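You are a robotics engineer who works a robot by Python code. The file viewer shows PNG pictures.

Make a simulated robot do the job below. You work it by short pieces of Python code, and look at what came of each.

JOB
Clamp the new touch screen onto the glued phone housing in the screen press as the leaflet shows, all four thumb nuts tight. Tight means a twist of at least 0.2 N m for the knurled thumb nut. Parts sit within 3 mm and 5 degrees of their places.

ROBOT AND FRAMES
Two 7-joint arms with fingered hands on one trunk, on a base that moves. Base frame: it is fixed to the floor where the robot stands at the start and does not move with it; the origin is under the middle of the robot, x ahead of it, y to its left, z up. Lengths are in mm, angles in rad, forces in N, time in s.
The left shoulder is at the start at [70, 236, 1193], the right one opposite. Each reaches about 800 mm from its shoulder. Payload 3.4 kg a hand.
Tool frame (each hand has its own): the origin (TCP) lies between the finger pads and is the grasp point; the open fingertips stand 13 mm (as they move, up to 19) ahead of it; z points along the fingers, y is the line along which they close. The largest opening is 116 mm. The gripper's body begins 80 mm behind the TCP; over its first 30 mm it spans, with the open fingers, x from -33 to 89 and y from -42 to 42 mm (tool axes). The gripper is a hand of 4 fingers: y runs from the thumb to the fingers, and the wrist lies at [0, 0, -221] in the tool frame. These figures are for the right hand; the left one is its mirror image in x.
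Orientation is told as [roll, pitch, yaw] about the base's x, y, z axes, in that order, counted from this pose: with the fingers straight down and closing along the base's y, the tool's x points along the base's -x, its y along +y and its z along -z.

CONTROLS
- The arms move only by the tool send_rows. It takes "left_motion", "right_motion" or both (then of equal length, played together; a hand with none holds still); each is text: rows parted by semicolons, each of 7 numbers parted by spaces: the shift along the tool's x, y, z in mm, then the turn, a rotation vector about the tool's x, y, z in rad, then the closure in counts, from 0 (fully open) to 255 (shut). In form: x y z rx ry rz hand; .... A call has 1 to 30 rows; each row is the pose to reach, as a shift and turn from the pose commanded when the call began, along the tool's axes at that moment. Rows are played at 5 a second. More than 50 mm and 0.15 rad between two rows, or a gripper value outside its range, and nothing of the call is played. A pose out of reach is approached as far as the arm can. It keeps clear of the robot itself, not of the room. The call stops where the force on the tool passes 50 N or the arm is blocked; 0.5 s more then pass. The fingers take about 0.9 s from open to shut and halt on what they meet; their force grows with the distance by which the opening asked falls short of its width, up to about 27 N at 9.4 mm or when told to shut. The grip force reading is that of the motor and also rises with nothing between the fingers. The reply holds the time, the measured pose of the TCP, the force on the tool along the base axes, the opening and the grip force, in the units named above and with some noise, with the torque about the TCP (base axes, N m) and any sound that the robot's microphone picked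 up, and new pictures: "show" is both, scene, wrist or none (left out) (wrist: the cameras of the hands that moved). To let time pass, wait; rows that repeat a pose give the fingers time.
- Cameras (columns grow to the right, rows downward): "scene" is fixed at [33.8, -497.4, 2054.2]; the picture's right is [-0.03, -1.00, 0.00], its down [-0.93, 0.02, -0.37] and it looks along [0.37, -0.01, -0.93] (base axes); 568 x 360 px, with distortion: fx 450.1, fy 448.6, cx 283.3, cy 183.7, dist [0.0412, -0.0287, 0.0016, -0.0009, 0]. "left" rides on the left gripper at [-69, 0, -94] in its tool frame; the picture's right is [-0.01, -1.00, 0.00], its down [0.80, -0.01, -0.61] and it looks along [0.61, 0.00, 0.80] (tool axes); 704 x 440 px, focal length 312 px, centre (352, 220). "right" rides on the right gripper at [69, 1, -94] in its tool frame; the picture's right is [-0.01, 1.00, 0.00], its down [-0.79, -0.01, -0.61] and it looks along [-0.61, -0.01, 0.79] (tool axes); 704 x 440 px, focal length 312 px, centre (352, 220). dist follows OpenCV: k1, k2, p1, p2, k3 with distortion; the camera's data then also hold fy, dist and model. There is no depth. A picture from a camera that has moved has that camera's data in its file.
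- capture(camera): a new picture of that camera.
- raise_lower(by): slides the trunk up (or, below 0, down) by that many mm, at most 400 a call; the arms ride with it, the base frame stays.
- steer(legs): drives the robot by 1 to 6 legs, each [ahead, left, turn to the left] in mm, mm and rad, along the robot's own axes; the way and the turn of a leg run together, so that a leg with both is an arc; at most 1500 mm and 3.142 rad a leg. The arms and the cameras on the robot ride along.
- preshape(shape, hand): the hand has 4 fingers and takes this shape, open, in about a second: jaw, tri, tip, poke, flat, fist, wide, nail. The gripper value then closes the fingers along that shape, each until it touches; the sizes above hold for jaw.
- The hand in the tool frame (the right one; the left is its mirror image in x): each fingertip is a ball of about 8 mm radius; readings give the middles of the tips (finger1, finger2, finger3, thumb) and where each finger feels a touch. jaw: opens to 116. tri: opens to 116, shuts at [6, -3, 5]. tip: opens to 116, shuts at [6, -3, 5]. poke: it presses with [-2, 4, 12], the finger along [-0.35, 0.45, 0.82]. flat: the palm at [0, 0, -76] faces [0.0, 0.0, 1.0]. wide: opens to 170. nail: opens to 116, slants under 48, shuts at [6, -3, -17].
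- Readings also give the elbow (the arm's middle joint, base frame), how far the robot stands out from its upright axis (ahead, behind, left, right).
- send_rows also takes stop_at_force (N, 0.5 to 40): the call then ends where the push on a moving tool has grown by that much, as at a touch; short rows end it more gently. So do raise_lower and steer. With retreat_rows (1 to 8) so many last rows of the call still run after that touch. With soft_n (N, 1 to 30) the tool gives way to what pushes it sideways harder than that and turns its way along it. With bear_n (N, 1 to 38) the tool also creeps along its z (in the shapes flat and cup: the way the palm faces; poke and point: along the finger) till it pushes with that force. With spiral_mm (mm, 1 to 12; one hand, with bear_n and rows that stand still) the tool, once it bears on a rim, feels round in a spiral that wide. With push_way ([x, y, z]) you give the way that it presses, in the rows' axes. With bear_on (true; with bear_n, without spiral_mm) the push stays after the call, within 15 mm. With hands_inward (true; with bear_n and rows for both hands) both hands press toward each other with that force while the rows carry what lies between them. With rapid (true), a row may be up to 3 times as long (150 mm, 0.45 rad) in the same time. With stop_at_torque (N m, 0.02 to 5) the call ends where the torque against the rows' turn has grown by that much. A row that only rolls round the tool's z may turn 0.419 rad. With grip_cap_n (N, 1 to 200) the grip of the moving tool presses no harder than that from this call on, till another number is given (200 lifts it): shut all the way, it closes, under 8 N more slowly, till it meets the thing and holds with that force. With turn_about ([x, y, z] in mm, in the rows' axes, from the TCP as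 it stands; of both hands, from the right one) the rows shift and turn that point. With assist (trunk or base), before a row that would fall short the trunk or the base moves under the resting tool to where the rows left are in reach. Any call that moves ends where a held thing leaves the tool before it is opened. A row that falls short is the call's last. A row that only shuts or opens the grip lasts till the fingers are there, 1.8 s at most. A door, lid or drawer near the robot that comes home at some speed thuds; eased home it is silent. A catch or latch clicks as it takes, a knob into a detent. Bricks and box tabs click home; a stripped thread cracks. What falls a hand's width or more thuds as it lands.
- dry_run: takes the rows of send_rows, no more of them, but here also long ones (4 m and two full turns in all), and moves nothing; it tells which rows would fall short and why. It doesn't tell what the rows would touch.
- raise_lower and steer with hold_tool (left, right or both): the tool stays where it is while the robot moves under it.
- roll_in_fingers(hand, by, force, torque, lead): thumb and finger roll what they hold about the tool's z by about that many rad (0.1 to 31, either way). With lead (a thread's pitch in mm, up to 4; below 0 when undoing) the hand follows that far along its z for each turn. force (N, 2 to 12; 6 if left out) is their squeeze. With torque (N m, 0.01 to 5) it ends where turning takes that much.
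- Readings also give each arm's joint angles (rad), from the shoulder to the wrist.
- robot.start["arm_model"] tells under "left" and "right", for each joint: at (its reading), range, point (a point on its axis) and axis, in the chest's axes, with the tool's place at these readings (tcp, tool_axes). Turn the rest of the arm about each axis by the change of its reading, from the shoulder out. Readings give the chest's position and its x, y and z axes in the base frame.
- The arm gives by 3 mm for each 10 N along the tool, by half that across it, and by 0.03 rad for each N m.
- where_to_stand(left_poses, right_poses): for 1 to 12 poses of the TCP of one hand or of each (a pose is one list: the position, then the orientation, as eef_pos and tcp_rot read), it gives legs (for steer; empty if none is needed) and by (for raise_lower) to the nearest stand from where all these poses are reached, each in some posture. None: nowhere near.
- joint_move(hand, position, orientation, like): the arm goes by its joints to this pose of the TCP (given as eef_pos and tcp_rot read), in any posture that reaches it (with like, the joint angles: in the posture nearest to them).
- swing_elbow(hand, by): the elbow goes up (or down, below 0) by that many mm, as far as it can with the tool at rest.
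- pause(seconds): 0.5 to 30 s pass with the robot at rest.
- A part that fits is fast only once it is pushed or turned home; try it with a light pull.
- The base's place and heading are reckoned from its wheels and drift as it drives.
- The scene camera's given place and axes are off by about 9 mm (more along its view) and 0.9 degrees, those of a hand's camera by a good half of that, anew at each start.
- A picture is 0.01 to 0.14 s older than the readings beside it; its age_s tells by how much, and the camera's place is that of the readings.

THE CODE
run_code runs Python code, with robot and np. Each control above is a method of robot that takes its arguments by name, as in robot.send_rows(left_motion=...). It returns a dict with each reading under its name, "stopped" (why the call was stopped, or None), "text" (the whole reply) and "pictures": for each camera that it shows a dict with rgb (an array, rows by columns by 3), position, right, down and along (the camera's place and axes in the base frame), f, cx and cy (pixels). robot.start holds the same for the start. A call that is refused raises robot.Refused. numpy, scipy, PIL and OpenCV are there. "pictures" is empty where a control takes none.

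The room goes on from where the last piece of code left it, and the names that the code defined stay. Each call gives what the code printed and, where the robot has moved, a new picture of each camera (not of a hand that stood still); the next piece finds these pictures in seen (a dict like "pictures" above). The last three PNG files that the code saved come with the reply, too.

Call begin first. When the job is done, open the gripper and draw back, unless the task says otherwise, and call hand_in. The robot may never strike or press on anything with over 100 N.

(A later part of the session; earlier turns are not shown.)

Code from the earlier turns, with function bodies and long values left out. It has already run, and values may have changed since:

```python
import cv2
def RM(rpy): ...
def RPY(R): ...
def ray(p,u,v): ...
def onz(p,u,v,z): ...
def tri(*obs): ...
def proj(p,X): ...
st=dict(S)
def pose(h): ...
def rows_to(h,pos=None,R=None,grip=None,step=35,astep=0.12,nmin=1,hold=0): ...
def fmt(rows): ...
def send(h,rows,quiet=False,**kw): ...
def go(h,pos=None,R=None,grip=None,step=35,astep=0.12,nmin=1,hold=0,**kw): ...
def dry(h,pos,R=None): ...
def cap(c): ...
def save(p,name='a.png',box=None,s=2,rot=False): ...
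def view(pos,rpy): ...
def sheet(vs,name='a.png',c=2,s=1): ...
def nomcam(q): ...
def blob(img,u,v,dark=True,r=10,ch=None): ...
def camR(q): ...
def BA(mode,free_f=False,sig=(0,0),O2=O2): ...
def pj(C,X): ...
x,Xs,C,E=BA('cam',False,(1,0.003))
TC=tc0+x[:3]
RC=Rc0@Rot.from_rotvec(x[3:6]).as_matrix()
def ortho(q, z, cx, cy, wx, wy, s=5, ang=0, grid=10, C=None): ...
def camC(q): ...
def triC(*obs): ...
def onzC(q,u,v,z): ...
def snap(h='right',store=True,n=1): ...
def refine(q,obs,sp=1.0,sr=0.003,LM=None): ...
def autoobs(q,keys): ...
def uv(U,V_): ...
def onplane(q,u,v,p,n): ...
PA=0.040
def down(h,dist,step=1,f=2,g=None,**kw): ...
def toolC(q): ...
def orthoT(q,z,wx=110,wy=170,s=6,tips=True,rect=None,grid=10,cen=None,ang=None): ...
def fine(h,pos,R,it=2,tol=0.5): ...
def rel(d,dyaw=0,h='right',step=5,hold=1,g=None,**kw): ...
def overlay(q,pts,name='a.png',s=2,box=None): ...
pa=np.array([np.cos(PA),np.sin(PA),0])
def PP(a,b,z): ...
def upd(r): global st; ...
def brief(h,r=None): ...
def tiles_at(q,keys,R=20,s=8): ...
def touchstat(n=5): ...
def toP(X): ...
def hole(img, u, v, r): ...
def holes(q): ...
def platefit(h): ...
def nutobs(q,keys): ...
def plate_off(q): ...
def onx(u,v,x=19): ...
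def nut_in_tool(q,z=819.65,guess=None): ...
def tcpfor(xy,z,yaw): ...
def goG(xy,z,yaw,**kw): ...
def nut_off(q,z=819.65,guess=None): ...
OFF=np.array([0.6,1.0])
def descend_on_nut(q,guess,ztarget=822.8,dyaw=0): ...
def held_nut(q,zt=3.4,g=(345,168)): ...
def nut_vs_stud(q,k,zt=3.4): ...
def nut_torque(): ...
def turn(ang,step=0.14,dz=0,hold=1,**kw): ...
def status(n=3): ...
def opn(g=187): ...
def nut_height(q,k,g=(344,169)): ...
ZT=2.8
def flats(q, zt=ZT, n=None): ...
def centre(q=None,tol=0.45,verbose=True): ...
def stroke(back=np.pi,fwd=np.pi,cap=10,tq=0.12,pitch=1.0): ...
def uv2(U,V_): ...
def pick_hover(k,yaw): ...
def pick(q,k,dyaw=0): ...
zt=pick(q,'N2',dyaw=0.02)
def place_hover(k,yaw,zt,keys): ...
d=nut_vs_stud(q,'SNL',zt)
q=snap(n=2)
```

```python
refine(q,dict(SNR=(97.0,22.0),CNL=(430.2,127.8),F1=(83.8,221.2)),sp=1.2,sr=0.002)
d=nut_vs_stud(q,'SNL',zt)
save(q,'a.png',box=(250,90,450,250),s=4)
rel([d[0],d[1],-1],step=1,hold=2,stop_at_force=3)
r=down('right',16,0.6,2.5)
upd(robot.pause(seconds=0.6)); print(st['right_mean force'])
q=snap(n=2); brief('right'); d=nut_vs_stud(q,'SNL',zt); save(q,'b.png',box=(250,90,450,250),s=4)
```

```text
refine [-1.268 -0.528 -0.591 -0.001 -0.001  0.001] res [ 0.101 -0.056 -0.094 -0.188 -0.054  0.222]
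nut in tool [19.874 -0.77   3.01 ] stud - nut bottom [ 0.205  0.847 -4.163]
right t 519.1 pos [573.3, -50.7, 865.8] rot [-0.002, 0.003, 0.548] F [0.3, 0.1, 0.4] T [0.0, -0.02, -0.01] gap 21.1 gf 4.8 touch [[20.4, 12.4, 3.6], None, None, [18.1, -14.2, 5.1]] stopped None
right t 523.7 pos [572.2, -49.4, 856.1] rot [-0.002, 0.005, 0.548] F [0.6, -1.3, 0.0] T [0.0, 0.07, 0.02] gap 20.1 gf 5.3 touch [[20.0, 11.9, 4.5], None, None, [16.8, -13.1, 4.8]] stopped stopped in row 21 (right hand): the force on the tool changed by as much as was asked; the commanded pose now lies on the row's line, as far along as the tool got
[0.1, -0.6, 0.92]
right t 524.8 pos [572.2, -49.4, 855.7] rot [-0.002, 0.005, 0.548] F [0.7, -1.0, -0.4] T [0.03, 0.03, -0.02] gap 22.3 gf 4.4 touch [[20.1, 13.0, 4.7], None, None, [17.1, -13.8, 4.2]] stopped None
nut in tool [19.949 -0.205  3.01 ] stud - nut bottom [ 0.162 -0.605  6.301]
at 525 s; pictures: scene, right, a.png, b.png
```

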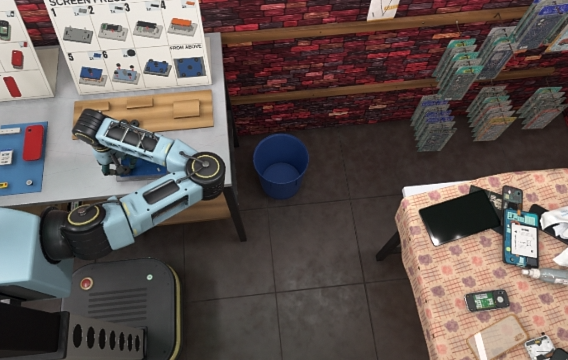

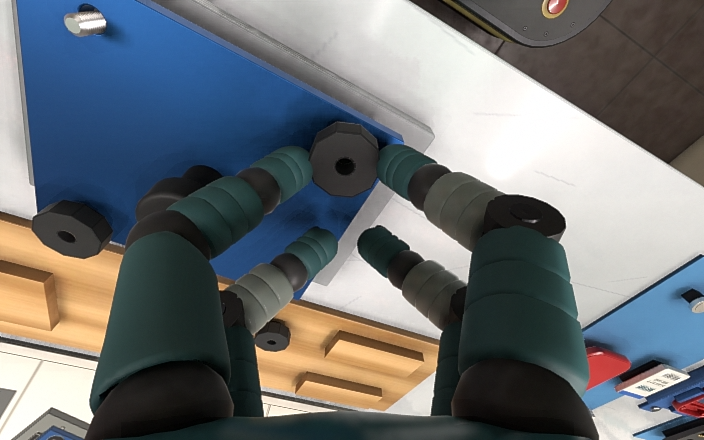

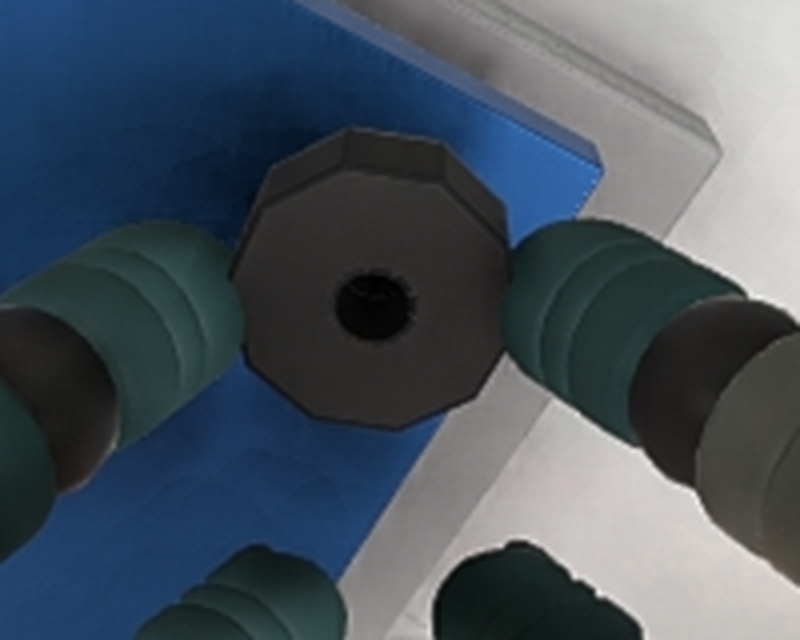

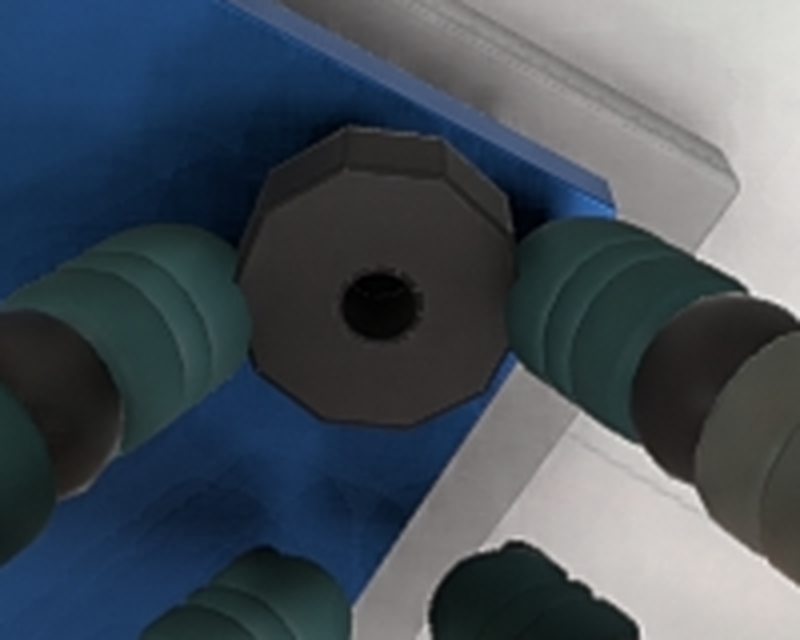

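```python
r=send('right',[[0]*6+[222]]*6,bear_n=2)
q=snap(n=2); nut_vs_stud(q,'SNL',zt)
opn(); qa=snap(n=2); f=flats(qa); print(f,held_nut(qa,ZT))
qa=centre()
r=turn(-(1.885-f[1]) if abs(f[1])<0.3 else -1.885,stop_at_force=6)
qb=centre(); print(st['right_joint angles'])
sheet([k['rgb'][90:250,250:450] for k in (q,qa,qb)],c=3,s=2.5)
```

```text
right t 526.6 pos [571.8, -49.7, 854.8] rot [-0.002, 0.005, 0.548] F [0.3, -2.9, 1.6] T [-0.02, 0.04, 0.02] gap 20.9 gf 9.5 touch [[20.0, 11.8, 4.5], None, None, [17.8, -13.7, 4.6]] stopped None
nut in tool [19.637 -0.374  3.01 ] stud - nut bottom [ 0.198 -0.203  7.408]
(np.float32(32.136276), np.float64(-0.1939999999999999), np.float64(12.999999999999996)) [19.631 -0.683  2.8  ]
  nut off [ 1.331 -0.317] -> [ 0.102 -0.296] flats [31.44 -0.21 12.9 ]
right t 534.5 pos [540.4, -52.3, 853.0] rot [0.006, 0.0, 2.631] F [-0.2, -0.2, -0.9] T [0.01, -0.03, -0.02] gap 32.0 gf 0.1 touch None stopped None
  nut off [-1.195 -0.343] -> [ 0.114 -0.754] flats [38.67  0.31 12.8 ]
[1.066, 1.19, -1.225, 2.456, 1.356, -1.635, -2.904]
at 536 s; pictures: scene, right, a.png
```

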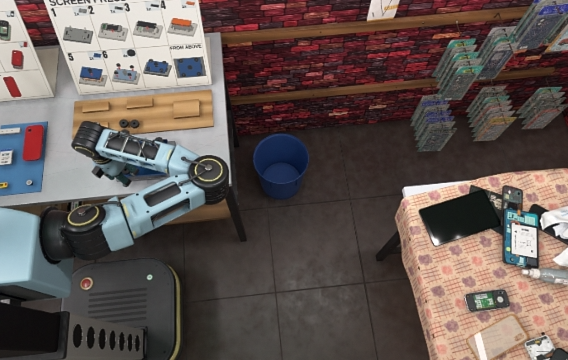

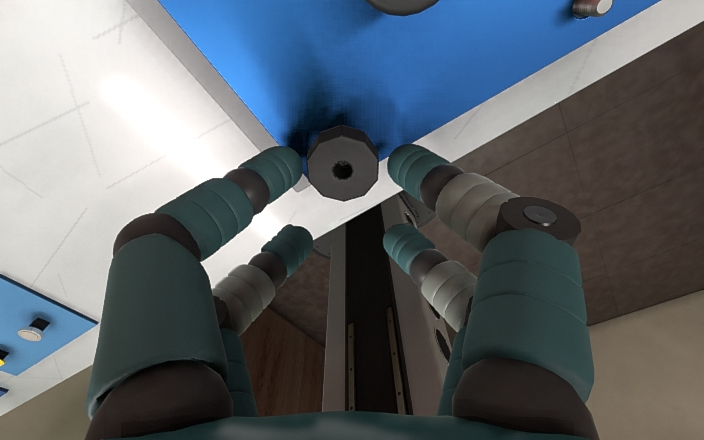

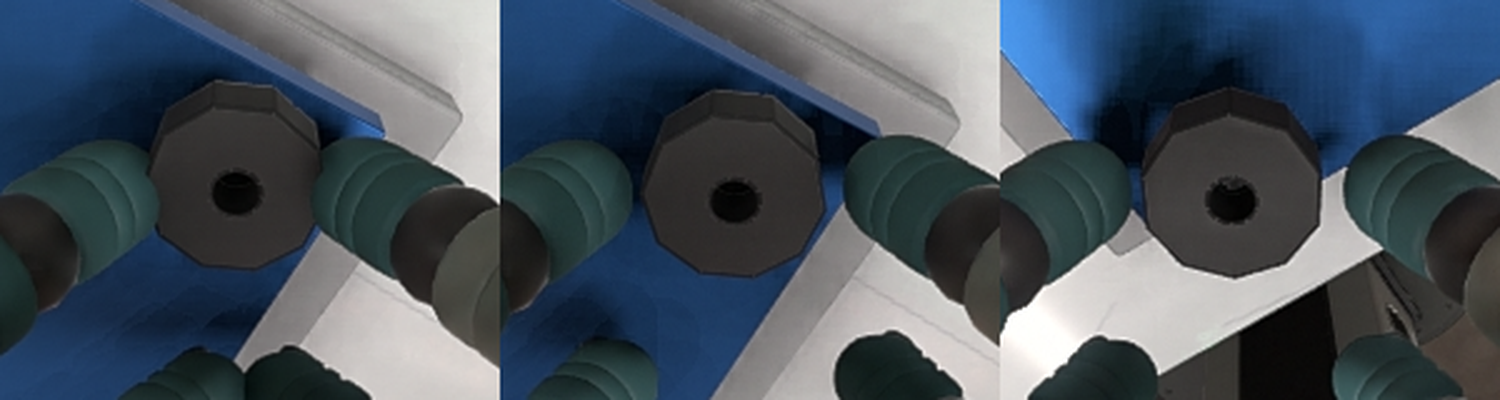

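```python
def flats(q,zt=ZT,n=None):
    n=held_nut(q,zt) if n is None else n
    g=cv2.GaussianBlur(q['rgb'].astype(np.float32),(0,0),0.7); best=[]
    for ph in np.arange(-0.314,0.314,0.015):
        th=ph+np.pi/2+np.arange(10)*np.pi/5; nx=np.c_[np.cos(th),np.sin(th)]; tx=np.c_[-np.sin(th),np.cos(th)]; s=np.linspace(-3.6,3.6,9)
        def samp(r):
            Pn=n[:2]+nx[:,None]*r+tx[:,None]*s[None,:,None]; P3=np.concatenate([Pn,np.full(Pn.shape[:2]+(1,),zt)],-1)
            w=pj((TC,RC),P3).astype(np.float32); return cv2.remap(g,w[...,0],w[...,1],cv2.INTER_LINEAR)
        for Ra in np.arange(12.0,13.2,0.1):
            e=np.linalg.norm(samp(Ra+0.25)-samp(Ra-0.25),axis=-1)**0.8
            best.append((float(e[nx[:,0]<0.3].mean()),float(ph),float(Ra)))
    return max(best)
print(flats(qb),flats(qa))
TURNED={'SFR':22.2}
def close(cap=10): send('right',[[0]*6+[g] for g in (197,205,215,222,222)],grip_cap_n=cap,quiet=True)
def zlevel(): return st['right_eef_pos'][2]
def run_down(k,yaw_hi,nfl,total,first=True):
    # strokes of nfl flats, starting near yaw_hi, until the nut has been turned by total
    span=nfl*np.pi/5
    while TURNED.get(k,0)<total-0.05:
        if not first:
            opn(); q=snap(store=False); ph=flats(q)[1]
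            cur=st['right_tcp_rot'][2]
            if cur>yaw_hi+0.4: cur-=2*np.pi
            n=np.floor((yaw_hi-(cur-ph))/(np.pi/5)); back=n*np.pi/5-ph
            r=turn(-back,stop_at_force=6,quiet=True); assert not r['stopped'],r['stopped']
            centre()
        close()
        fwd=min(span,total-TURNED.get(k,0))
        if TURNED.get(k,0)<3: r=turn(fwd,stop_at_torque=0.14,bear_n=1.5,quiet=True)
        else: r=turn(fwd,stop_at_torque=0.14,dz=fwd/2/np.pi if zlevel()>851.2 else 0,quiet=True)
        first=False
        t=status(2)
        if r['stopped']: print('STOP',r['stopped']); return r
        TURNED[k]=TURNED.get(k,0)+fwd; print(k,'turned %.1f'%TURNED[k],'gf',st['right_grasp_force'])
        if t>0.1: return r
r=run_down('SNL',2.6,3,7.54)
q2=snap(); save(q2,box=(250,90,450,250),s=4)
```

```text
(44.054866790771484, 0.0010000000000002784, 12.699999999999998) (12.877732276916504, -0.17899999999999988, 12.899999999999997)
  pinch point [554.919 -59.901 855.438] yaw 0.745 F [0.925 1.065 1.39 ] torque about nut 0.022 j7 -1.082
SNL turned 1.9 gf 10.1
  nut off [-0.041 -0.456] -> [-0.436  0.45 ] flats [45.8  -0.01 12.9 ]
  pinch point [556.68  -60.088 853.393] yaw 0.12 F [ 0.195 -1.63   1.695] torque about nut 0.045 j7 -0.508
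SNL turned 3.8 gf 9.6
  nut off [-0.761 -0.398] -> [0.018 0.47 ] flats [50.07 -0.19 13.  ]
  pinch point [556.229 -59.807 850.874] yaw 0.099 F [ 2.095 -2.385  0.075] torque about nut 0.027 j7 -0.49
SNL turned 5.7 gf 9.5
  nut off [0.007 0.914] -> [-0.095 -0.489] flats [44.92  0.14 13.  ]
  pinch point [555.305 -59.877 851.309] yaw 0.387 F [ 1.065 -0.8    0.885] torque about nut 0.024 j7 -0.757
SNL turned 7.5 gf 5.0
at 583 s; pictures: scene, right, a.png
```

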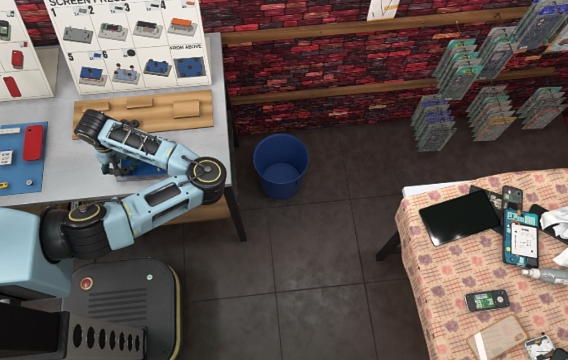

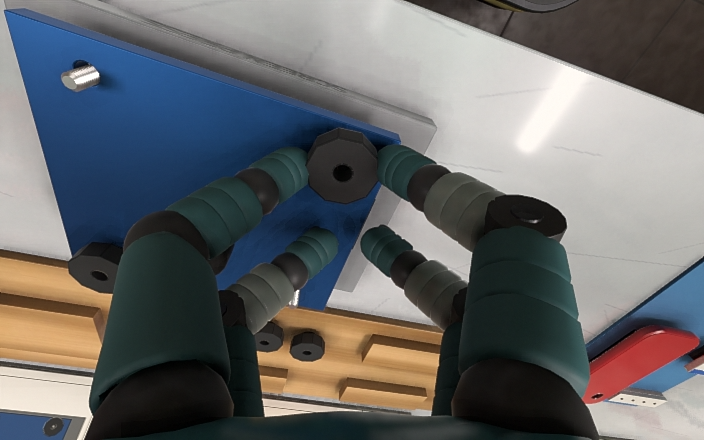

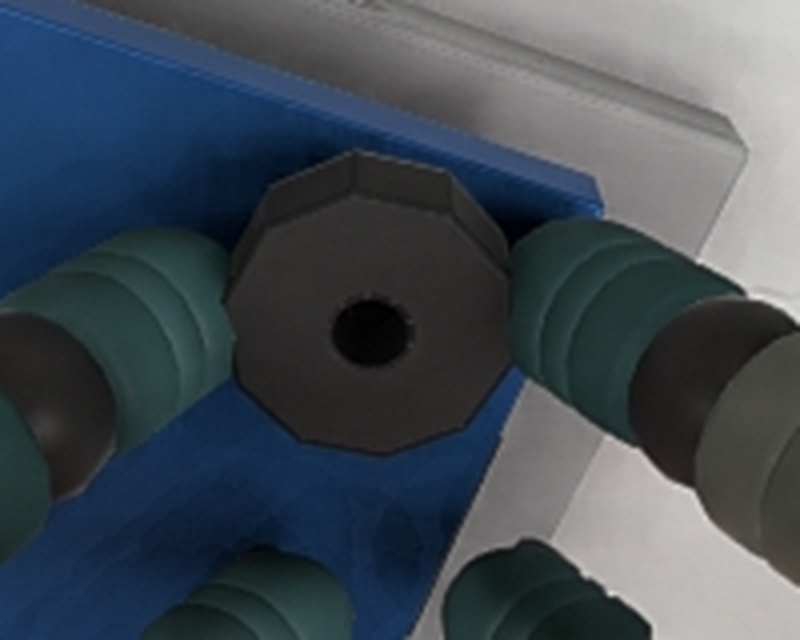

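```python
RANGE={'SFR':(-2.55,0.95),'SNR':(-3.45,-0.5),'SFL':(-0.95,2.4),'SNL':(0.55,2.55)}
def yaw_now(k):
    y=st['right_tcp_rot'][2]; m=np.mean(RANGE[k]); return m+(y-m+np.pi)%(2*np.pi)-np.pi
def run_down(k,total,first=True,tq=0.14):
    lo,hi=RANGE[k]
    while TURNED.get(k,0)<total-0.05:
        if not first:
            opn(); r=turn(yaw_now(k)-hi,stop_at_force=6,quiet=True); assert not r['stopped'],r['stopped']
            centre(verbose=False)
        close()
        fwd=min(yaw_now(k)-lo,total-TURNED.get(k,0))
        if TURNED.get(k,0)<3: r=turn(fwd,stop_at_torque=tq,bear_n=1.5,quiet=True)
        else: r=turn(fwd,stop_at_torque=tq,dz=fwd/2/np.pi if zlevel()>851.4 else 0,quiet=True)
        first=False
        t=status(2)
        if r['stopped']: print('STOP',r['stopped']); return r
        TURNED[k]=TURNED.get(k,0)+fwd; print(k,'turned %.1f'%TURNED[k],'gf',st['right_grasp_force'],st.get('right_touch'))
        if t>0.1: return r
r=run_down('SNL',21.5,first=False)
q2=snap(n=2); save(q2,box=(250,90,450,250),s=4)
```

```text
pinch point [556.348 -59.468 852.337] yaw 0.554 F [3.155 1.99  0.39 ] torque about nut 0.034 j7 -0.913
SNL turned 9.5 gf 10.3 [[17.4, 11.0, 4.5], None, None, [18.5, -12.6, 4.3]]
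  pinch point [556.968 -59.898 850.956] yaw 0.556 F [ 3.6   -0.745  0.85 ] torque about nut 0.028 j7 -0.913
SNL turned 11.5 gf 10.1 [[19.1, 12.9, 4.0], None, None, [17.9, -14.6, 4.9]]
  pinch point [556.218 -60.822 851.517] yaw 0.551 F [ 2.685 -0.195  1.055] torque about nut 0.020 j7 -0.913
SNL turned 13.5 gf 10.0 [[18.3, 11.1, 3.8], None, None, [19.8, -13.8, 4.2]]
  pinch point [555.228 -58.837 850.318] yaw 0.552 F [ 1.4    1.11  -0.045] torque about nut 0.018 j7 -0.913
SNL turned 15.5 gf 8.5 [[19.9, 11.1, 4.1], None, None, [17.7, -14.4, 3.9]]
  pinch point [556.348 -59.967 851.928] yaw 0.554 F [ 2.21 -0.56  1.13] torque about nut 0.034 j7 -0.916
SNL turned 17.5 gf 9.6 [[17.5, 12.9, 3.9], None, None, [18.8, -12.6, 4.9]]
  pinch point [556.028 -61.337 851.77 ] yaw 0.552 F [ 0.645 -0.045  1.13 ] torque about nut 0.033 j7 -0.916
SNL turned 19.5 gf 10.3 [[19.8, 12.5, 3.3], None, None, [17.7, -13.1, 3.8]]
  pinch point [556.128 -61.09  852.454] yaw 0.562 F [ 0.58 -1.83  0.04] torque about nut 0.051 j7 -0.922
SNL turned 21.5 gf 10.2 [[18.4, 12.0, 3.9], None, None, [19.6, -13.7, 3.8]]
at 674 s; pictures: scene, right, a.png
```

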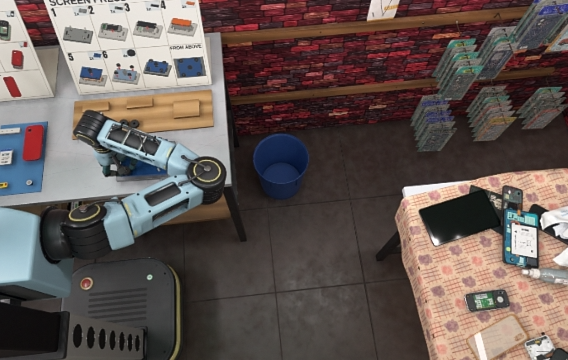

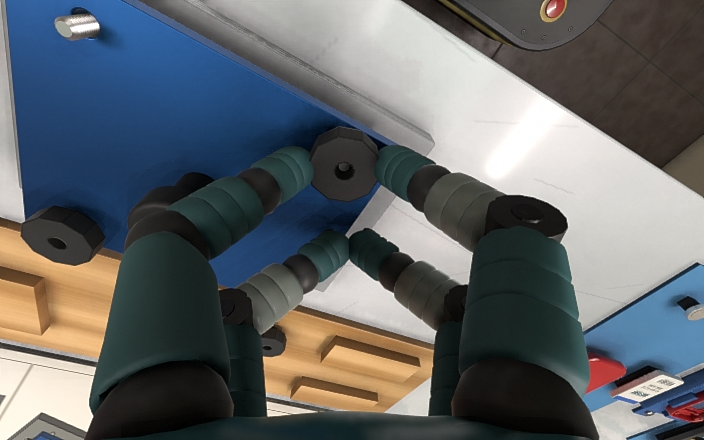

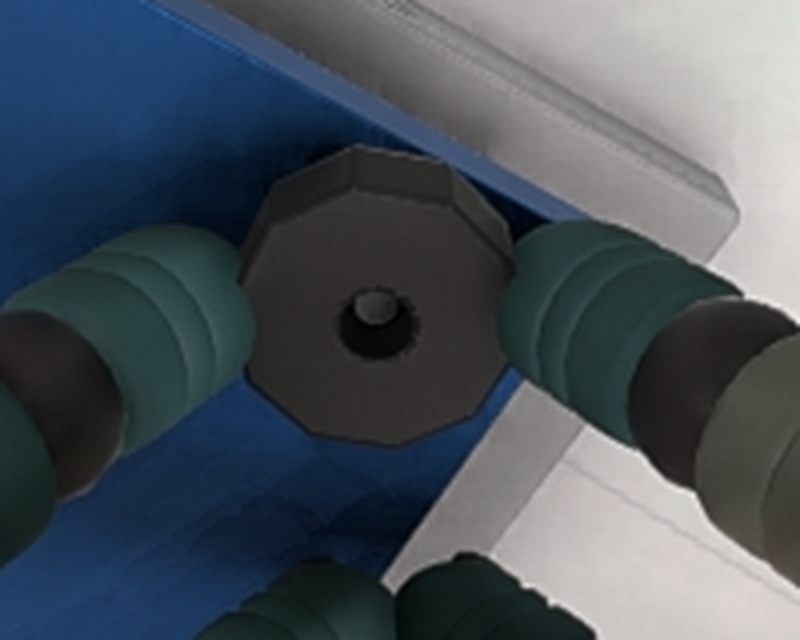

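```python
opn(); rel([0,0,50],step=7,quiet=True)
go('right',[690,-80,900],[0,0,-0.6],quiet=True,grip=187)
q=pick_hover('N3',-1.53)
zt=pick(q,'N3')
```

```text
right t 684.5 pos [725.2, -79.8, 842.8] rot [0.0, -0.002, -1.532] F [-0.2, -0.8, 0.0] T [0.02, 0.01, 0.0] gap 30.9 gf 0.0 touch None stopped None
(array([ -0.331,  -0.171, -23.677]), (np.float64(344.8501943166921), np.float64(144.75571198034734))) [[18.4, 22.6, 5.3], [-18.9, 23.0, 5.2], [-18.9, -22.5, 4.0], [19.2, -23.1, 4.2]]
right t 686.5 pos [726.3, -78.6, 832.0] rot [0.0, -0.002, -1.532] F [-0.9, 0.7, -0.4] T [0.01, 0.02, -0.03] gap 30.9 gf 0.1 touch None stopped None
[ -0.38   -0.82  -10.435]
right t 688.8 pos [725.0, -77.8, 823.1] rot [0.002, -0.002, -1.532] F [0.0, -0.2, 0.8] T [0.01, 0.0, -0.03] gap 30.9 gf 0.1 touch None stopped None
before closing [724.36  -80.788 824.443] [ 0.686 -0.496 -4.809]
right t 691.1 pos [724.9, -77.7, 823.1] rot [0.0, -0.002, -1.532] F [-0.2, 0.0, 0.1] T [0.0, -0.01, 0.02] gap 21.8 gf 10.1 touch [[19.4, 12.8, 4.7], None, None, [16.0, -14.3, 3.9]] stopped None
zt 4.125124799230434 [18.999 -0.869  4.125]
right t 693.0 pos [724.2, -78.9, 828.4] rot [0.0, -0.002, -1.532] F [0.1, 0.0, 0.0] T [-0.01, -0.05, 0.01] gap 22.3 gf 5.2 touch [[20.6, 11.6, 5.1], None, None, [16.7, -14.0, 4.6]] stopped None
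[19.23  -0.812  4.125]
at 694 s; pictures: scene, right, a.png
```

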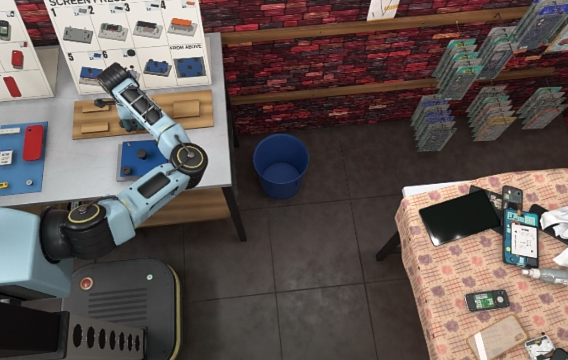

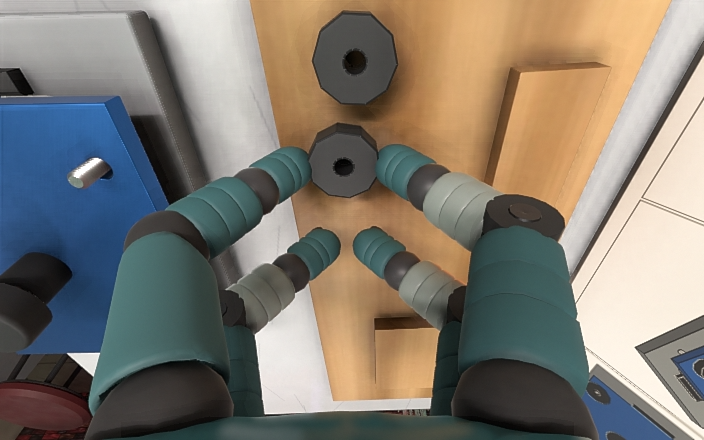

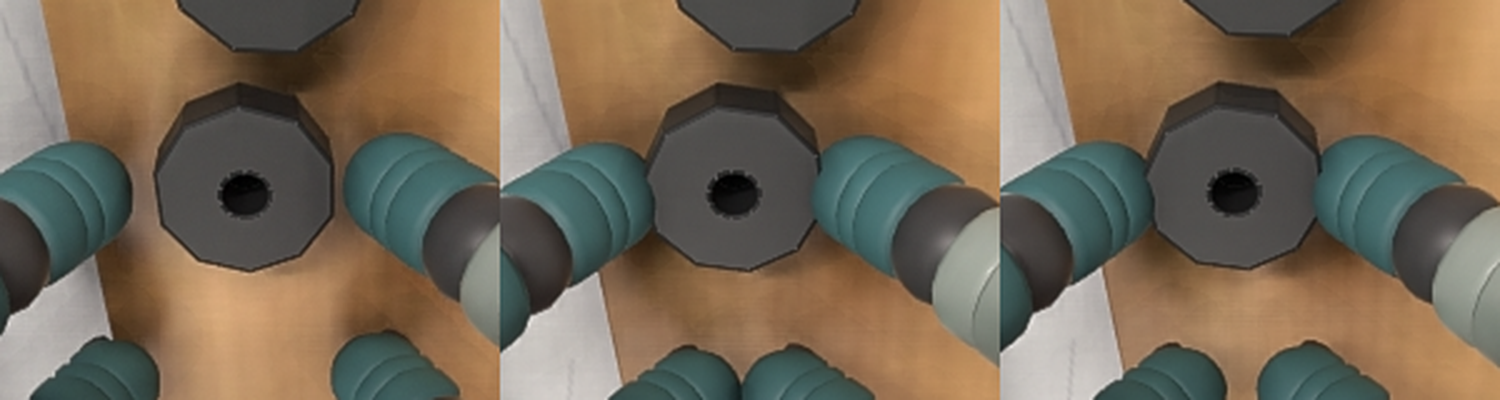

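```python
zt=3.7
rel([0,0,70],step=10,quiet=True)
go('right',[680,-60,903],[0,0,0.0],quiet=True)
Xs['F2']=PP(-44,45,848); Xs['CFL']=PP(59.5,84.2,811.3)
q=place_hover('SFL',1.7,zt,['N4','F2','CFL','CNL'])
```

```text
right t 702.6 pos [641.3, -40.7, 899.9] rot [-0.001, -0.003, 1.703] F [0.1, 0.0, 0.2] T [-0.01, 0.01, 0.01] gap 22.1 gf 4.9 touch [[19.8, 11.9, 4.1], None, None, [17.0, -13.6, 3.9]] stopped None
nut in tool [19.199 -0.994  3.7  ] stud - nut bottom [ -0.762   2.492 -38.121]
right t 704.8 pos [641.3, -37.9, 867.9] rot [-0.001, -0.003, 1.703] F [0.3, 1.2, 0.2] T [-0.03, 0.0, 0.0] gap 22.1 gf 4.4 touch [[19.9, 12.1, 4.4], None, None, [16.6, -14.6, 4.5]] stopped None
nut in tool [19.205 -1.003  3.7  ] stud - nut bottom [-2.257 -0.659 -5.548]
at 706 s; pictures: scene, right, b.png
```

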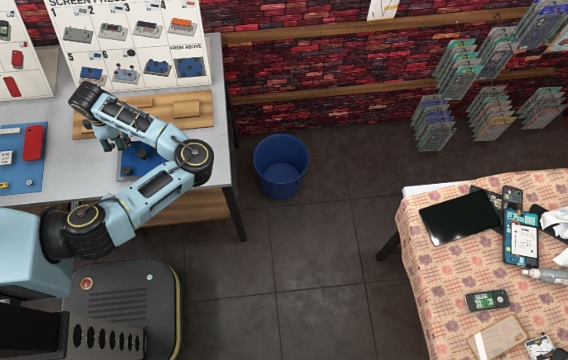

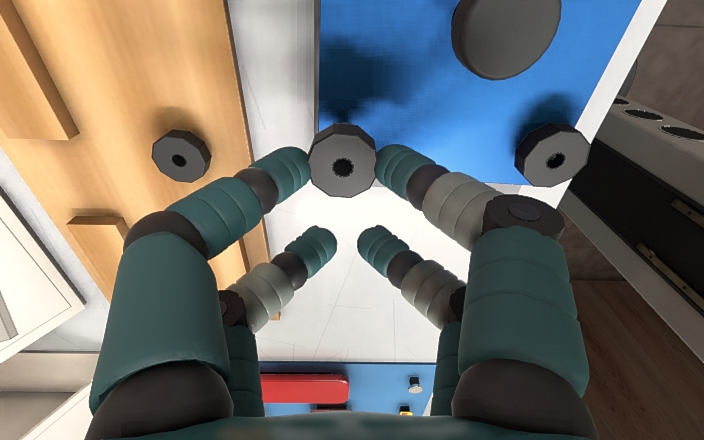

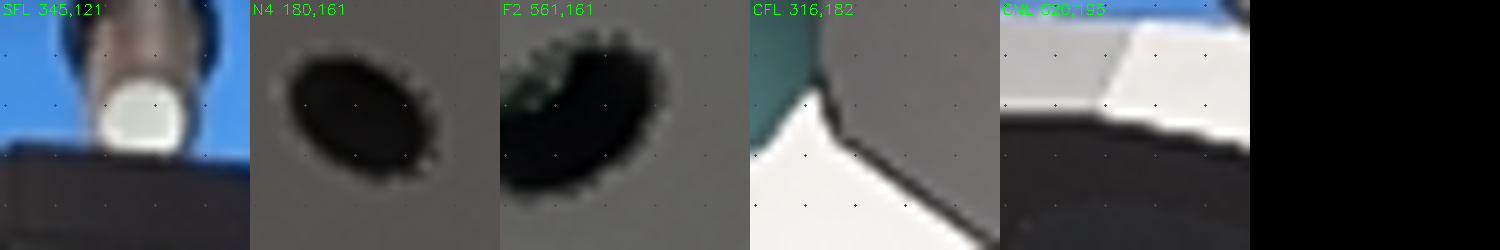

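```python
o=nutobs(q,['N4']); o['F2']=blob(q['rgb'],557,163,True,18); print(o)
refine(q,o,sp=1.2,sr=0.002)
d=nut_vs_stud(q,'SFL',zt)
rel([d[0],d[1],-1],step=1,hold=2,stop_at_force=3)
q=snap(n=2); o=nutobs(q,['N4']); o['F2']=blob(q['rgb'],*(pj(q['C'],Xs['F2'])+[0,2]),True,18); refine(q,o,sp=1.2,sr=0.002)
d=nut_vs_stud(q,'SFL',zt)
if np.hypot(*d[:2])>0.6: rel([d[0],d[1],-0.5],step=1,hold=2,stop_at_force=3)
r=down('right',16,0.6,2.5)
q=snap(n=2); brief('right'); d=nut_vs_stud(q,'SFL',zt); save(q,'b.png',box=(250,90,450,250),s=4)
```

```text
{'N4': (np.float64(178.5764789184937), np.float64(160.22730589271592)), 'F2': (555.3420422381886, 160.67577019377313)}
refine [-1.326 -0.563  1.222  0.    -0.     0.001] res [-0.01   0.04   0.04  -0.024]
nut in tool [19.205 -1.003  3.7  ] stud - nut bottom [-0.942 -0.099 -6.769]
right t 707.3 pos [639.5, -37.2, 868.1] rot [-0.001, -0.001, 1.703] F [0.2, 1.0, 0.4] T [-0.04, -0.03, 0.0] gap 22.1 gf 4.2 touch [[20.5, 11.7, 4.3], None, None, [17.0, -14.2, 3.5]] stopped None
refine [ 0.23  -0.554  0.072  0.    -0.     0.001] res [-0.011  0.034  0.005 -0.038]
nut in tool [19.202 -0.998  3.7  ] stud - nut bottom [ 0.174 -0.644 -5.777]
right t 709.6 pos [640.3, -37.8, 867.9] rot [-0.001, -0.001, 1.703] F [-0.6, 0.2, -0.5] T [0.01, 0.03, -0.02] gap 22.1 gf 4.6 touch [[20.2, 11.9, 3.8], None, None, [17.2, -14.5, 3.9]] stopped None
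right t 714.3 pos [640.7, -37.9, 855.9] rot [-0.001, -0.001, 1.703] F [0.3, -1.0, -0.6] T [0.01, -0.01, -0.02] gap 22.1 gf 4.4 touch [[20.1, 12.7, 3.8], None, None, [17.0, -14.3, 4.4]] stopped stopped in row 21 (right hand): the force on the tool changed by as much as was asked; the commanded pose now lies on the row's line, as far along as the tool got
right t 715.4 pos [640.7, -37.8, 856.0] rot [-0.001, -0.003, 1.703] F [0.1, -1.0, 0.1] T [0.02, 0.0, 0.0] gap 21.6 gf 4.5 touch [[19.3, 11.4, 4.5], None, None, [16.8, -14.3, 4.2]] stopped None
nut in tool [19.615 -0.98   3.7  ] stud - nut bottom [-1.047  0.378  6.967]
at 715 s; pictures: scene, right, b.png
```

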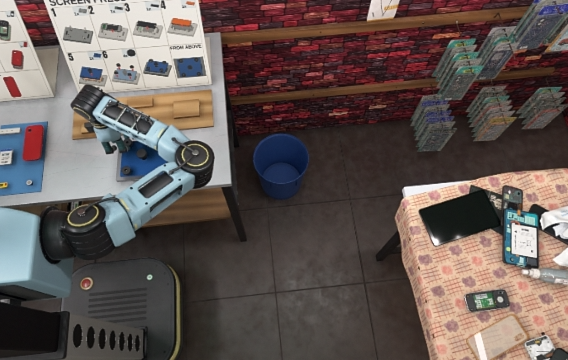

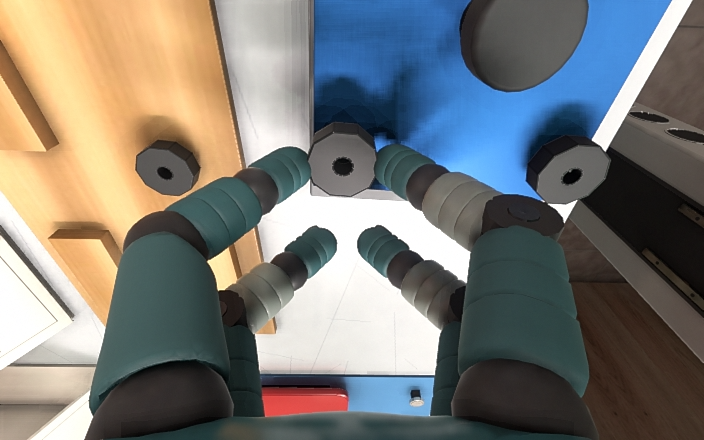

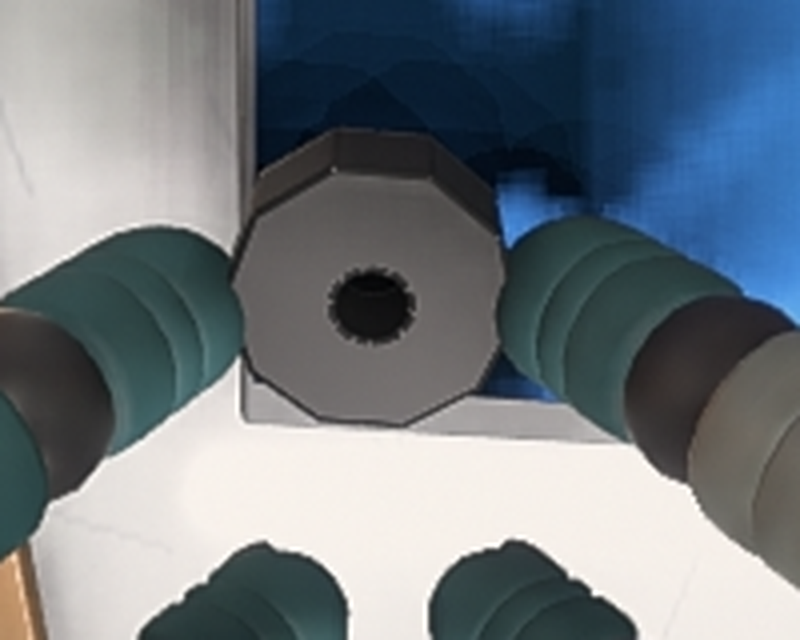

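```python
r=send('right',[[0]*6+[222]]*6,bear_n=2)
opn(); rel([0,0,-0.8],quiet=True); centre()
r=run_down('SFL',21.5,first=False)
q2=snap(n=2); save(q2,box=(250,90,450,250),s=4)
```

```text
right t 717.2 pos [640.3, -38.2, 854.5] rot [-0.001, -0.001, 1.703] F [0.2, -1.8, 1.8] T [-0.04, -0.03, -0.01] gap 20.7 gf 10.6 touch [[20.1, 11.9, 4.5], None, None, [17.9, -14.0, 3.8]] stopped None
  nut off [ 1.18  -0.648] -> [-0.016  0.154] flats [43.15 -0.19 12.9 ]
  pinch point [645.37  -56.969 852.983] yaw -0.939 F [-0.84  -1.995  1.75 ] torque about nut 0.031 j7 0.319
SFL turned 3.3 gf 10.3 [[19.7, 10.8, 4.0], None, None, [17.7, -13.7, 4.5]]
  pinch point [644.462 -57.749 852.272] yaw -0.959 F [ 4.305 -3.59   1.65 ] torque about nut 0.025 j7 0.346
SFL turned 6.7 gf 9.9 [[19.1, 12.2, 3.8], None, None, [19.8, -13.2, 4.4]]
  pinch point [643.63  -56.847 851.609] yaw -0.95 F [ 2.59 -2.51  0.48] torque about nut 0.015 j7 0.333
SFL turned 10.1 gf 9.8 [[19.3, 11.7, 3.9], None, None, [18.0, -13.4, 3.9]]
  pinch point [643.933 -57.871 851.618] yaw -0.957 F [ 1.395 -2.145 -0.06 ] torque about nut 0.017 j7 0.344
SFL turned 13.4 gf 9.9 [[19.5, 12.2, 3.6], None, None, [18.0, -12.8, 3.7]]
  pinch point [643.672 -56.191 851.41 ] yaw -0.946 F [ 2.475 -1.69  -0.095] torque about nut 0.018 j7 0.328
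SFL turned 16.8 gf 10.1 [[19.7, 12.9, 4.0], None, None, [17.6, -13.0, 4.4]]
  pinch point [643.303 -56.893 849.273] yaw -0.955 F [ 2.48 -0.73 -0.1 ] torque about nut 0.044 j7 0.34
SFL turned 20.1 gf 10.3 [[20.7, 13.0, 4.3], None, None, [16.9, -13.8, 4.5]]
  pinch point [644.665 -57.224 851.07 ] yaw 1.001 F [-1.575 -1.05  -0.245] torque about nut 0.040 j7 -1.527
SFL turned 21.5 gf 9.9 [[20.3, 13.9, 4.3], None, None, [16.7, -13.7, 3.0]]
at 833 s; pictures: scene, right, a.png
```

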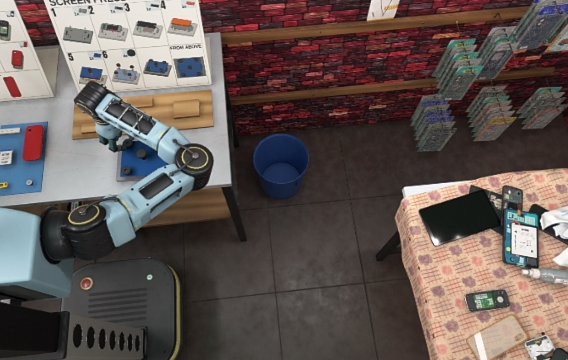

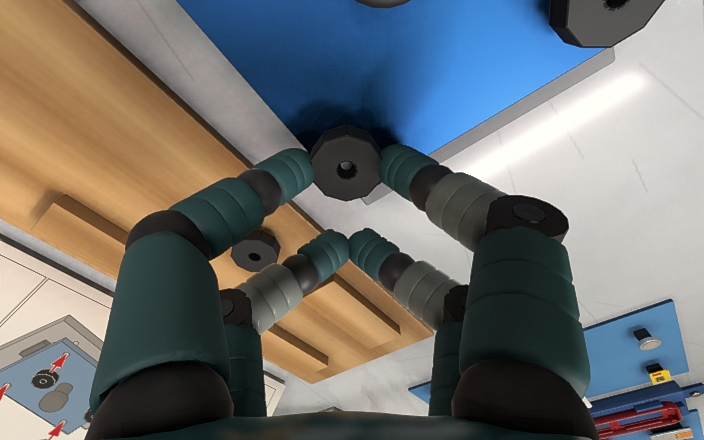

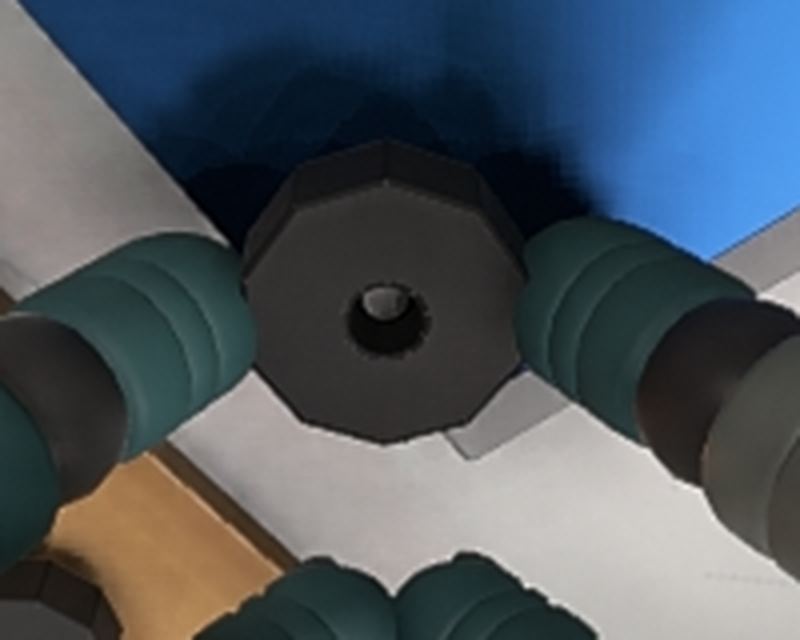

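```python
opn(); rel([0,0,50],step=7,quiet=True)
go('right',[700,-50,900],[0,0,-0.3],quiet=True,grip=187)
q=pick_hover('N4',-1.3)
zt=pick(q,'N4')
```

```text
right t 843.4 pos [731.5, -47.4, 842.2] rot [-0.001, -0.002, -1.299] F [0.1, -0.3, -0.7] T [-0.01, 0.01, 0.01] gap 30.0 gf 0.1 touch None stopped None
(array([ -0.45 ,   1.812, -21.959]), (np.float64(345.6811730486798), np.float64(141.7075644416634))) [[18.4, 22.9, 4.1], [-19.0, 23.0, 5.1], [-18.8, -22.4, 3.6], [19.0, -22.6, 5.4]]
right t 845.3 pos [733.1, -46.0, 830.6] rot [-0.001, -0.002, -1.299] F [-0.1, 0.6, 0.6] T [-0.01, 0.01, 0.01] gap 30.0 gf 0.1 touch None stopped None
[ -0.341  -0.912 -12.414]
right t 847.6 pos [732.2, -44.7, 824.0] rot [-0.001, -0.002, -1.299] F [-0.5, 0.1, -1.0] T [0.0, -0.04, 0.01] gap 30.0 gf 0.1 touch None stopped None
before closing [730.967 -45.317 823.611] [-0.444 -0.006 -3.876]
right t 849.7 pos [732.2, -44.7, 824.0] rot [-0.001, -0.002, -1.299] F [0.8, -0.2, -0.3] T [-0.05, 0.01, 0.06] gap 21.5 gf 10.1 touch [[18.2, 12.8, 3.6], None, None, [19.7, -11.5, 4.4]] stopped None
zt 4.1572780581001325 [18.956  0.195  4.157]
right t 851.4 pos [732.6, -46.0, 828.9] rot [-0.001, -0.002, -1.299] F [0.0, -0.7, 0.2] T [0.01, 0.0, 0.0] gap 21.5 gf 10.2 touch [[18.0, 12.2, 3.8], None, None, [19.0, -11.6, 5.1]] stopped None
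[18.958  0.211  4.157]
at 852 s; pictures: scene, right, a.png
```

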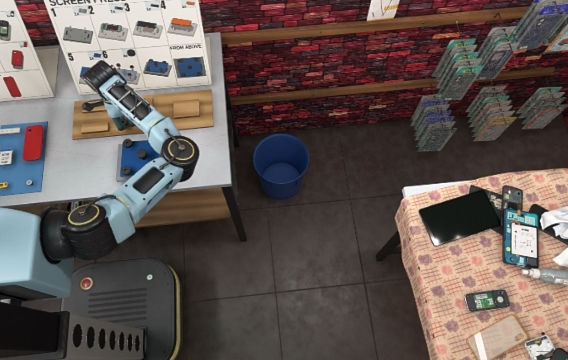

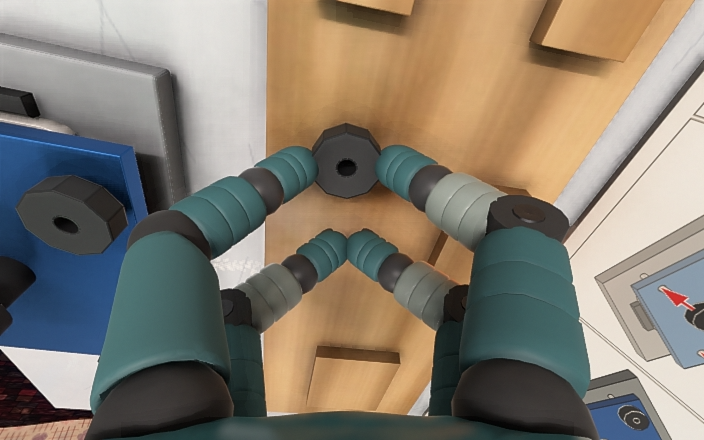

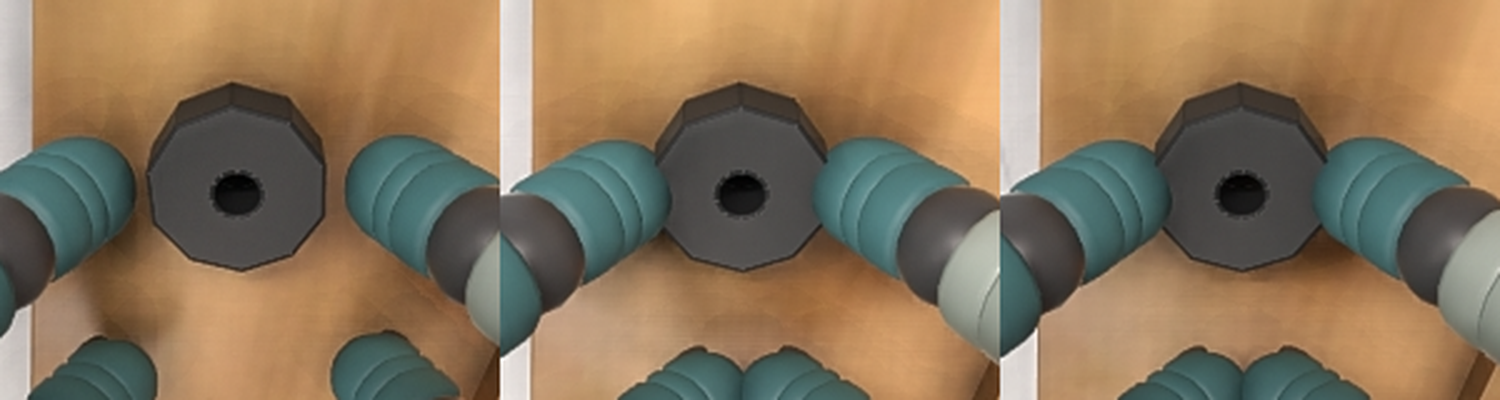

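```python
zt=3.7
rel([0,0,75],step=10,quiet=True)
go('right',[640,-130,905],[0,0,-1.3],quiet=True)
for yaw in (-0.5,-3.4): dry('right',tcpfor(Xs['SNR'],851,yaw),[0,0,yaw])
Xs['F3']=PP(44,45,848)
q=place_hover('SNR',-1.35,zt,['F1','CNR','CFR'])
```

```text
every row is in reach
right fingertips at the last pose, as now bent (base frame): [[568.0, -135.0, 847.0], [596.0, -164.0, 851.0], [589.0, -175.0, 851.0], [551.0, -166.0, 847.0]]
every row is in reach
right fingertips at the last pose, as now bent (base frame): [[555.0, -168.0, 847.0], [521.0, -147.0, 851.0], [525.0, -134.0, 851.0], [564.0, -133.0, 847.0]]
right t 856.8 pos [564.0, -166.0, 898.8] rot [0.0, 0.005, -1.348] F [-0.4, 0.3, 0.0] T [-0.02, -0.02, 0.0] gap 19.5 gf 10.8 touch [[18.3, 13.0, 4.1], None, None, [19.4, -11.5, 3.8]] stopped None
nut in tool [19.333  0.004  3.7  ] stud - nut bottom [  0.789  -1.403 -38.063]
right t 859.5 pos [565.1, -169.1, 868.8] rot [0.004, 0.004, -1.355] F [0.4, -0.5, -1.0] T [-0.03, 0.0, 0.01] gap 19.5 gf 9.4 touch [[18.4, 12.4, 4.3], None, None, [18.9, -12.0, 3.5]] stopped None
nut in tool [19.333 -0.001  3.7  ] stud - nut bottom [-1.651  0.037 -7.184]
at 860 s; pictures: scene, right, b.png
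```

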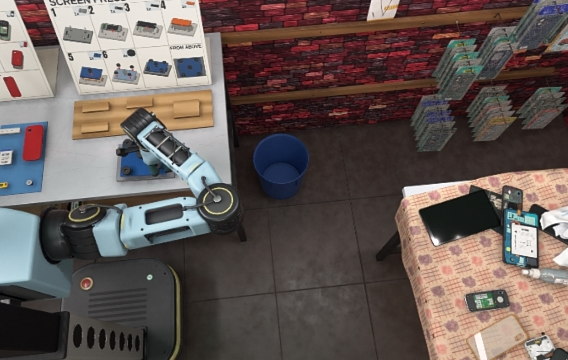

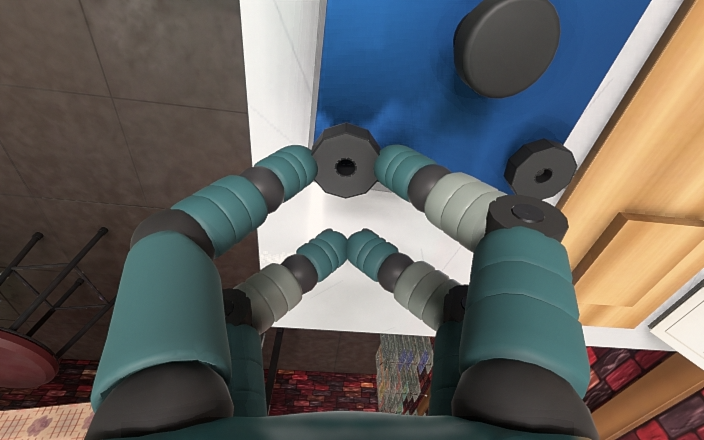

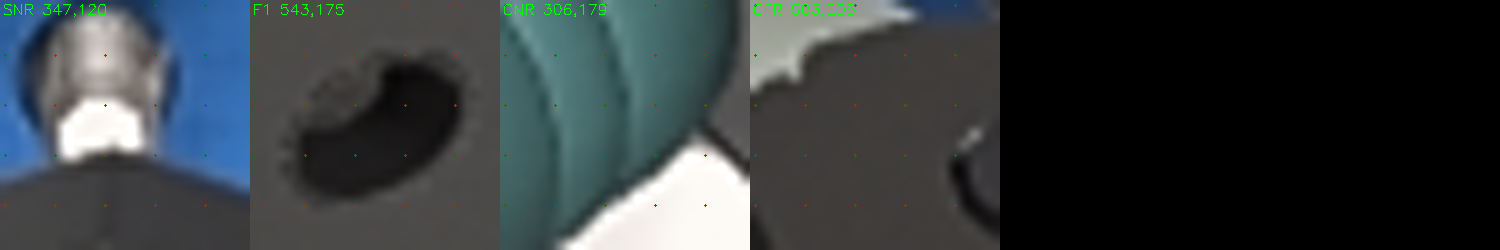

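```python
d=nut_vs_stud(q,'SNR',zt)
rel([d[0],d[1],-1.5],step=1,hold=2,stop_at_force=3)
q=snap(n=2); d=nut_vs_stud(q,'SNR',zt)
row=q['rgb'][40,290:350].astype(int); b=row[:,2]-row[:,0]; i=np.argmax(b>b[-10:].mean()/2); print('near edge',toP(onzC(q,290+i-.5,40,833.6)))
sheet(tiles_at(q,['F1'],R=12,s=10)+[cv2.resize(ortho(q,811.3,*PP(-59.5,-10,0)[:2],25,25,s=10,ang=PA,grid=5),(250,250))],'b.png',c=2)
```

```text
nut in tool [19.333 -0.001  3.7  ] stud - nut bottom [-1.651  0.037 -7.184]
right t 861.1 pos [565.3, -169.9, 867.6] rot [0.002, 0.004, -1.355] F [0.3, 0.2, -0.5] T [-0.01, 0.03, -0.06] gap 19.5 gf 9.8 touch [[17.6, 13.1, 4.2], None, None, [19.4, -11.2, 3.7]] stopped None
nut in tool [19.331 -0.002  3.7  ] stud - nut bottom [-0.286  0.22  -6.639]
near edge [-56.316 -11.172 833.6  ]
at 862 s; pictures: scene, b.png
```

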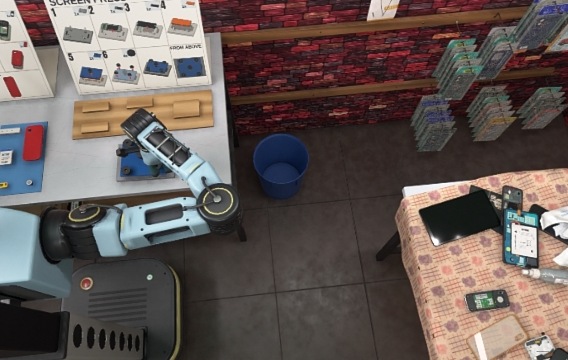

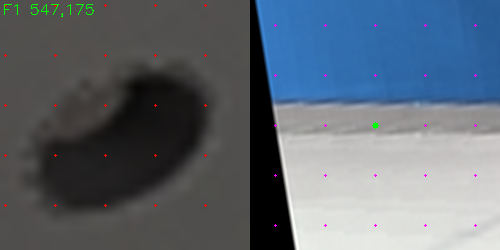

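```python
rel(-0.7*pa+[0,0,-1],step=1,hold=2,stop_at_force=3)
r=down('right',16,0.6,2.5)
q=snap(n=2); brief('right'); d=nut_vs_stud(q,'SNR',zt); save(q,'b.png',box=(250,90,450,250),s=4)
```

```text
right t 862.6 pos [564.1, -170.7, 866.5] rot [0.002, 0.004, -1.355] F [-0.5, -0.6, -0.2] T [-0.02, -0.01, -0.01] gap 19.5 gf 10.0 touch [[18.9, 12.8, 4.3], None, None, [18.4, -12.0, 4.2]] stopped None
right t 867.1 pos [562.7, -169.7, 856.0] rot [0.002, 0.004, -1.355] F [1.1, 0.9, -1.1] T [-0.03, 0.0, -0.01] gap 19.2 gf 9.7 touch [[18.0, 12.7, 3.8], None, None, [19.3, -12.3, 3.6]] stopped stopped in row 20 (right hand): the force on the tool changed by as much as was asked; the commanded pose now lies on the row's line, as far along as the tool got
right t 867.5 pos [562.5, -169.6, 856.0] rot [0.002, 0.001, -1.356] F [3.1, 1.5, -1.2] T [-0.05, 0.01, -0.04] gap 19.2 gf 9.4 touch [[17.8, 12.8, 4.0], None, None, [19.9, -11.8, 3.7]] stopped None
nut in tool [19.695  0.499  3.7  ] stud - nut bottom [ 0.612 -0.326  5.276]
at 868 s; pictures: scene, right, b.png
```

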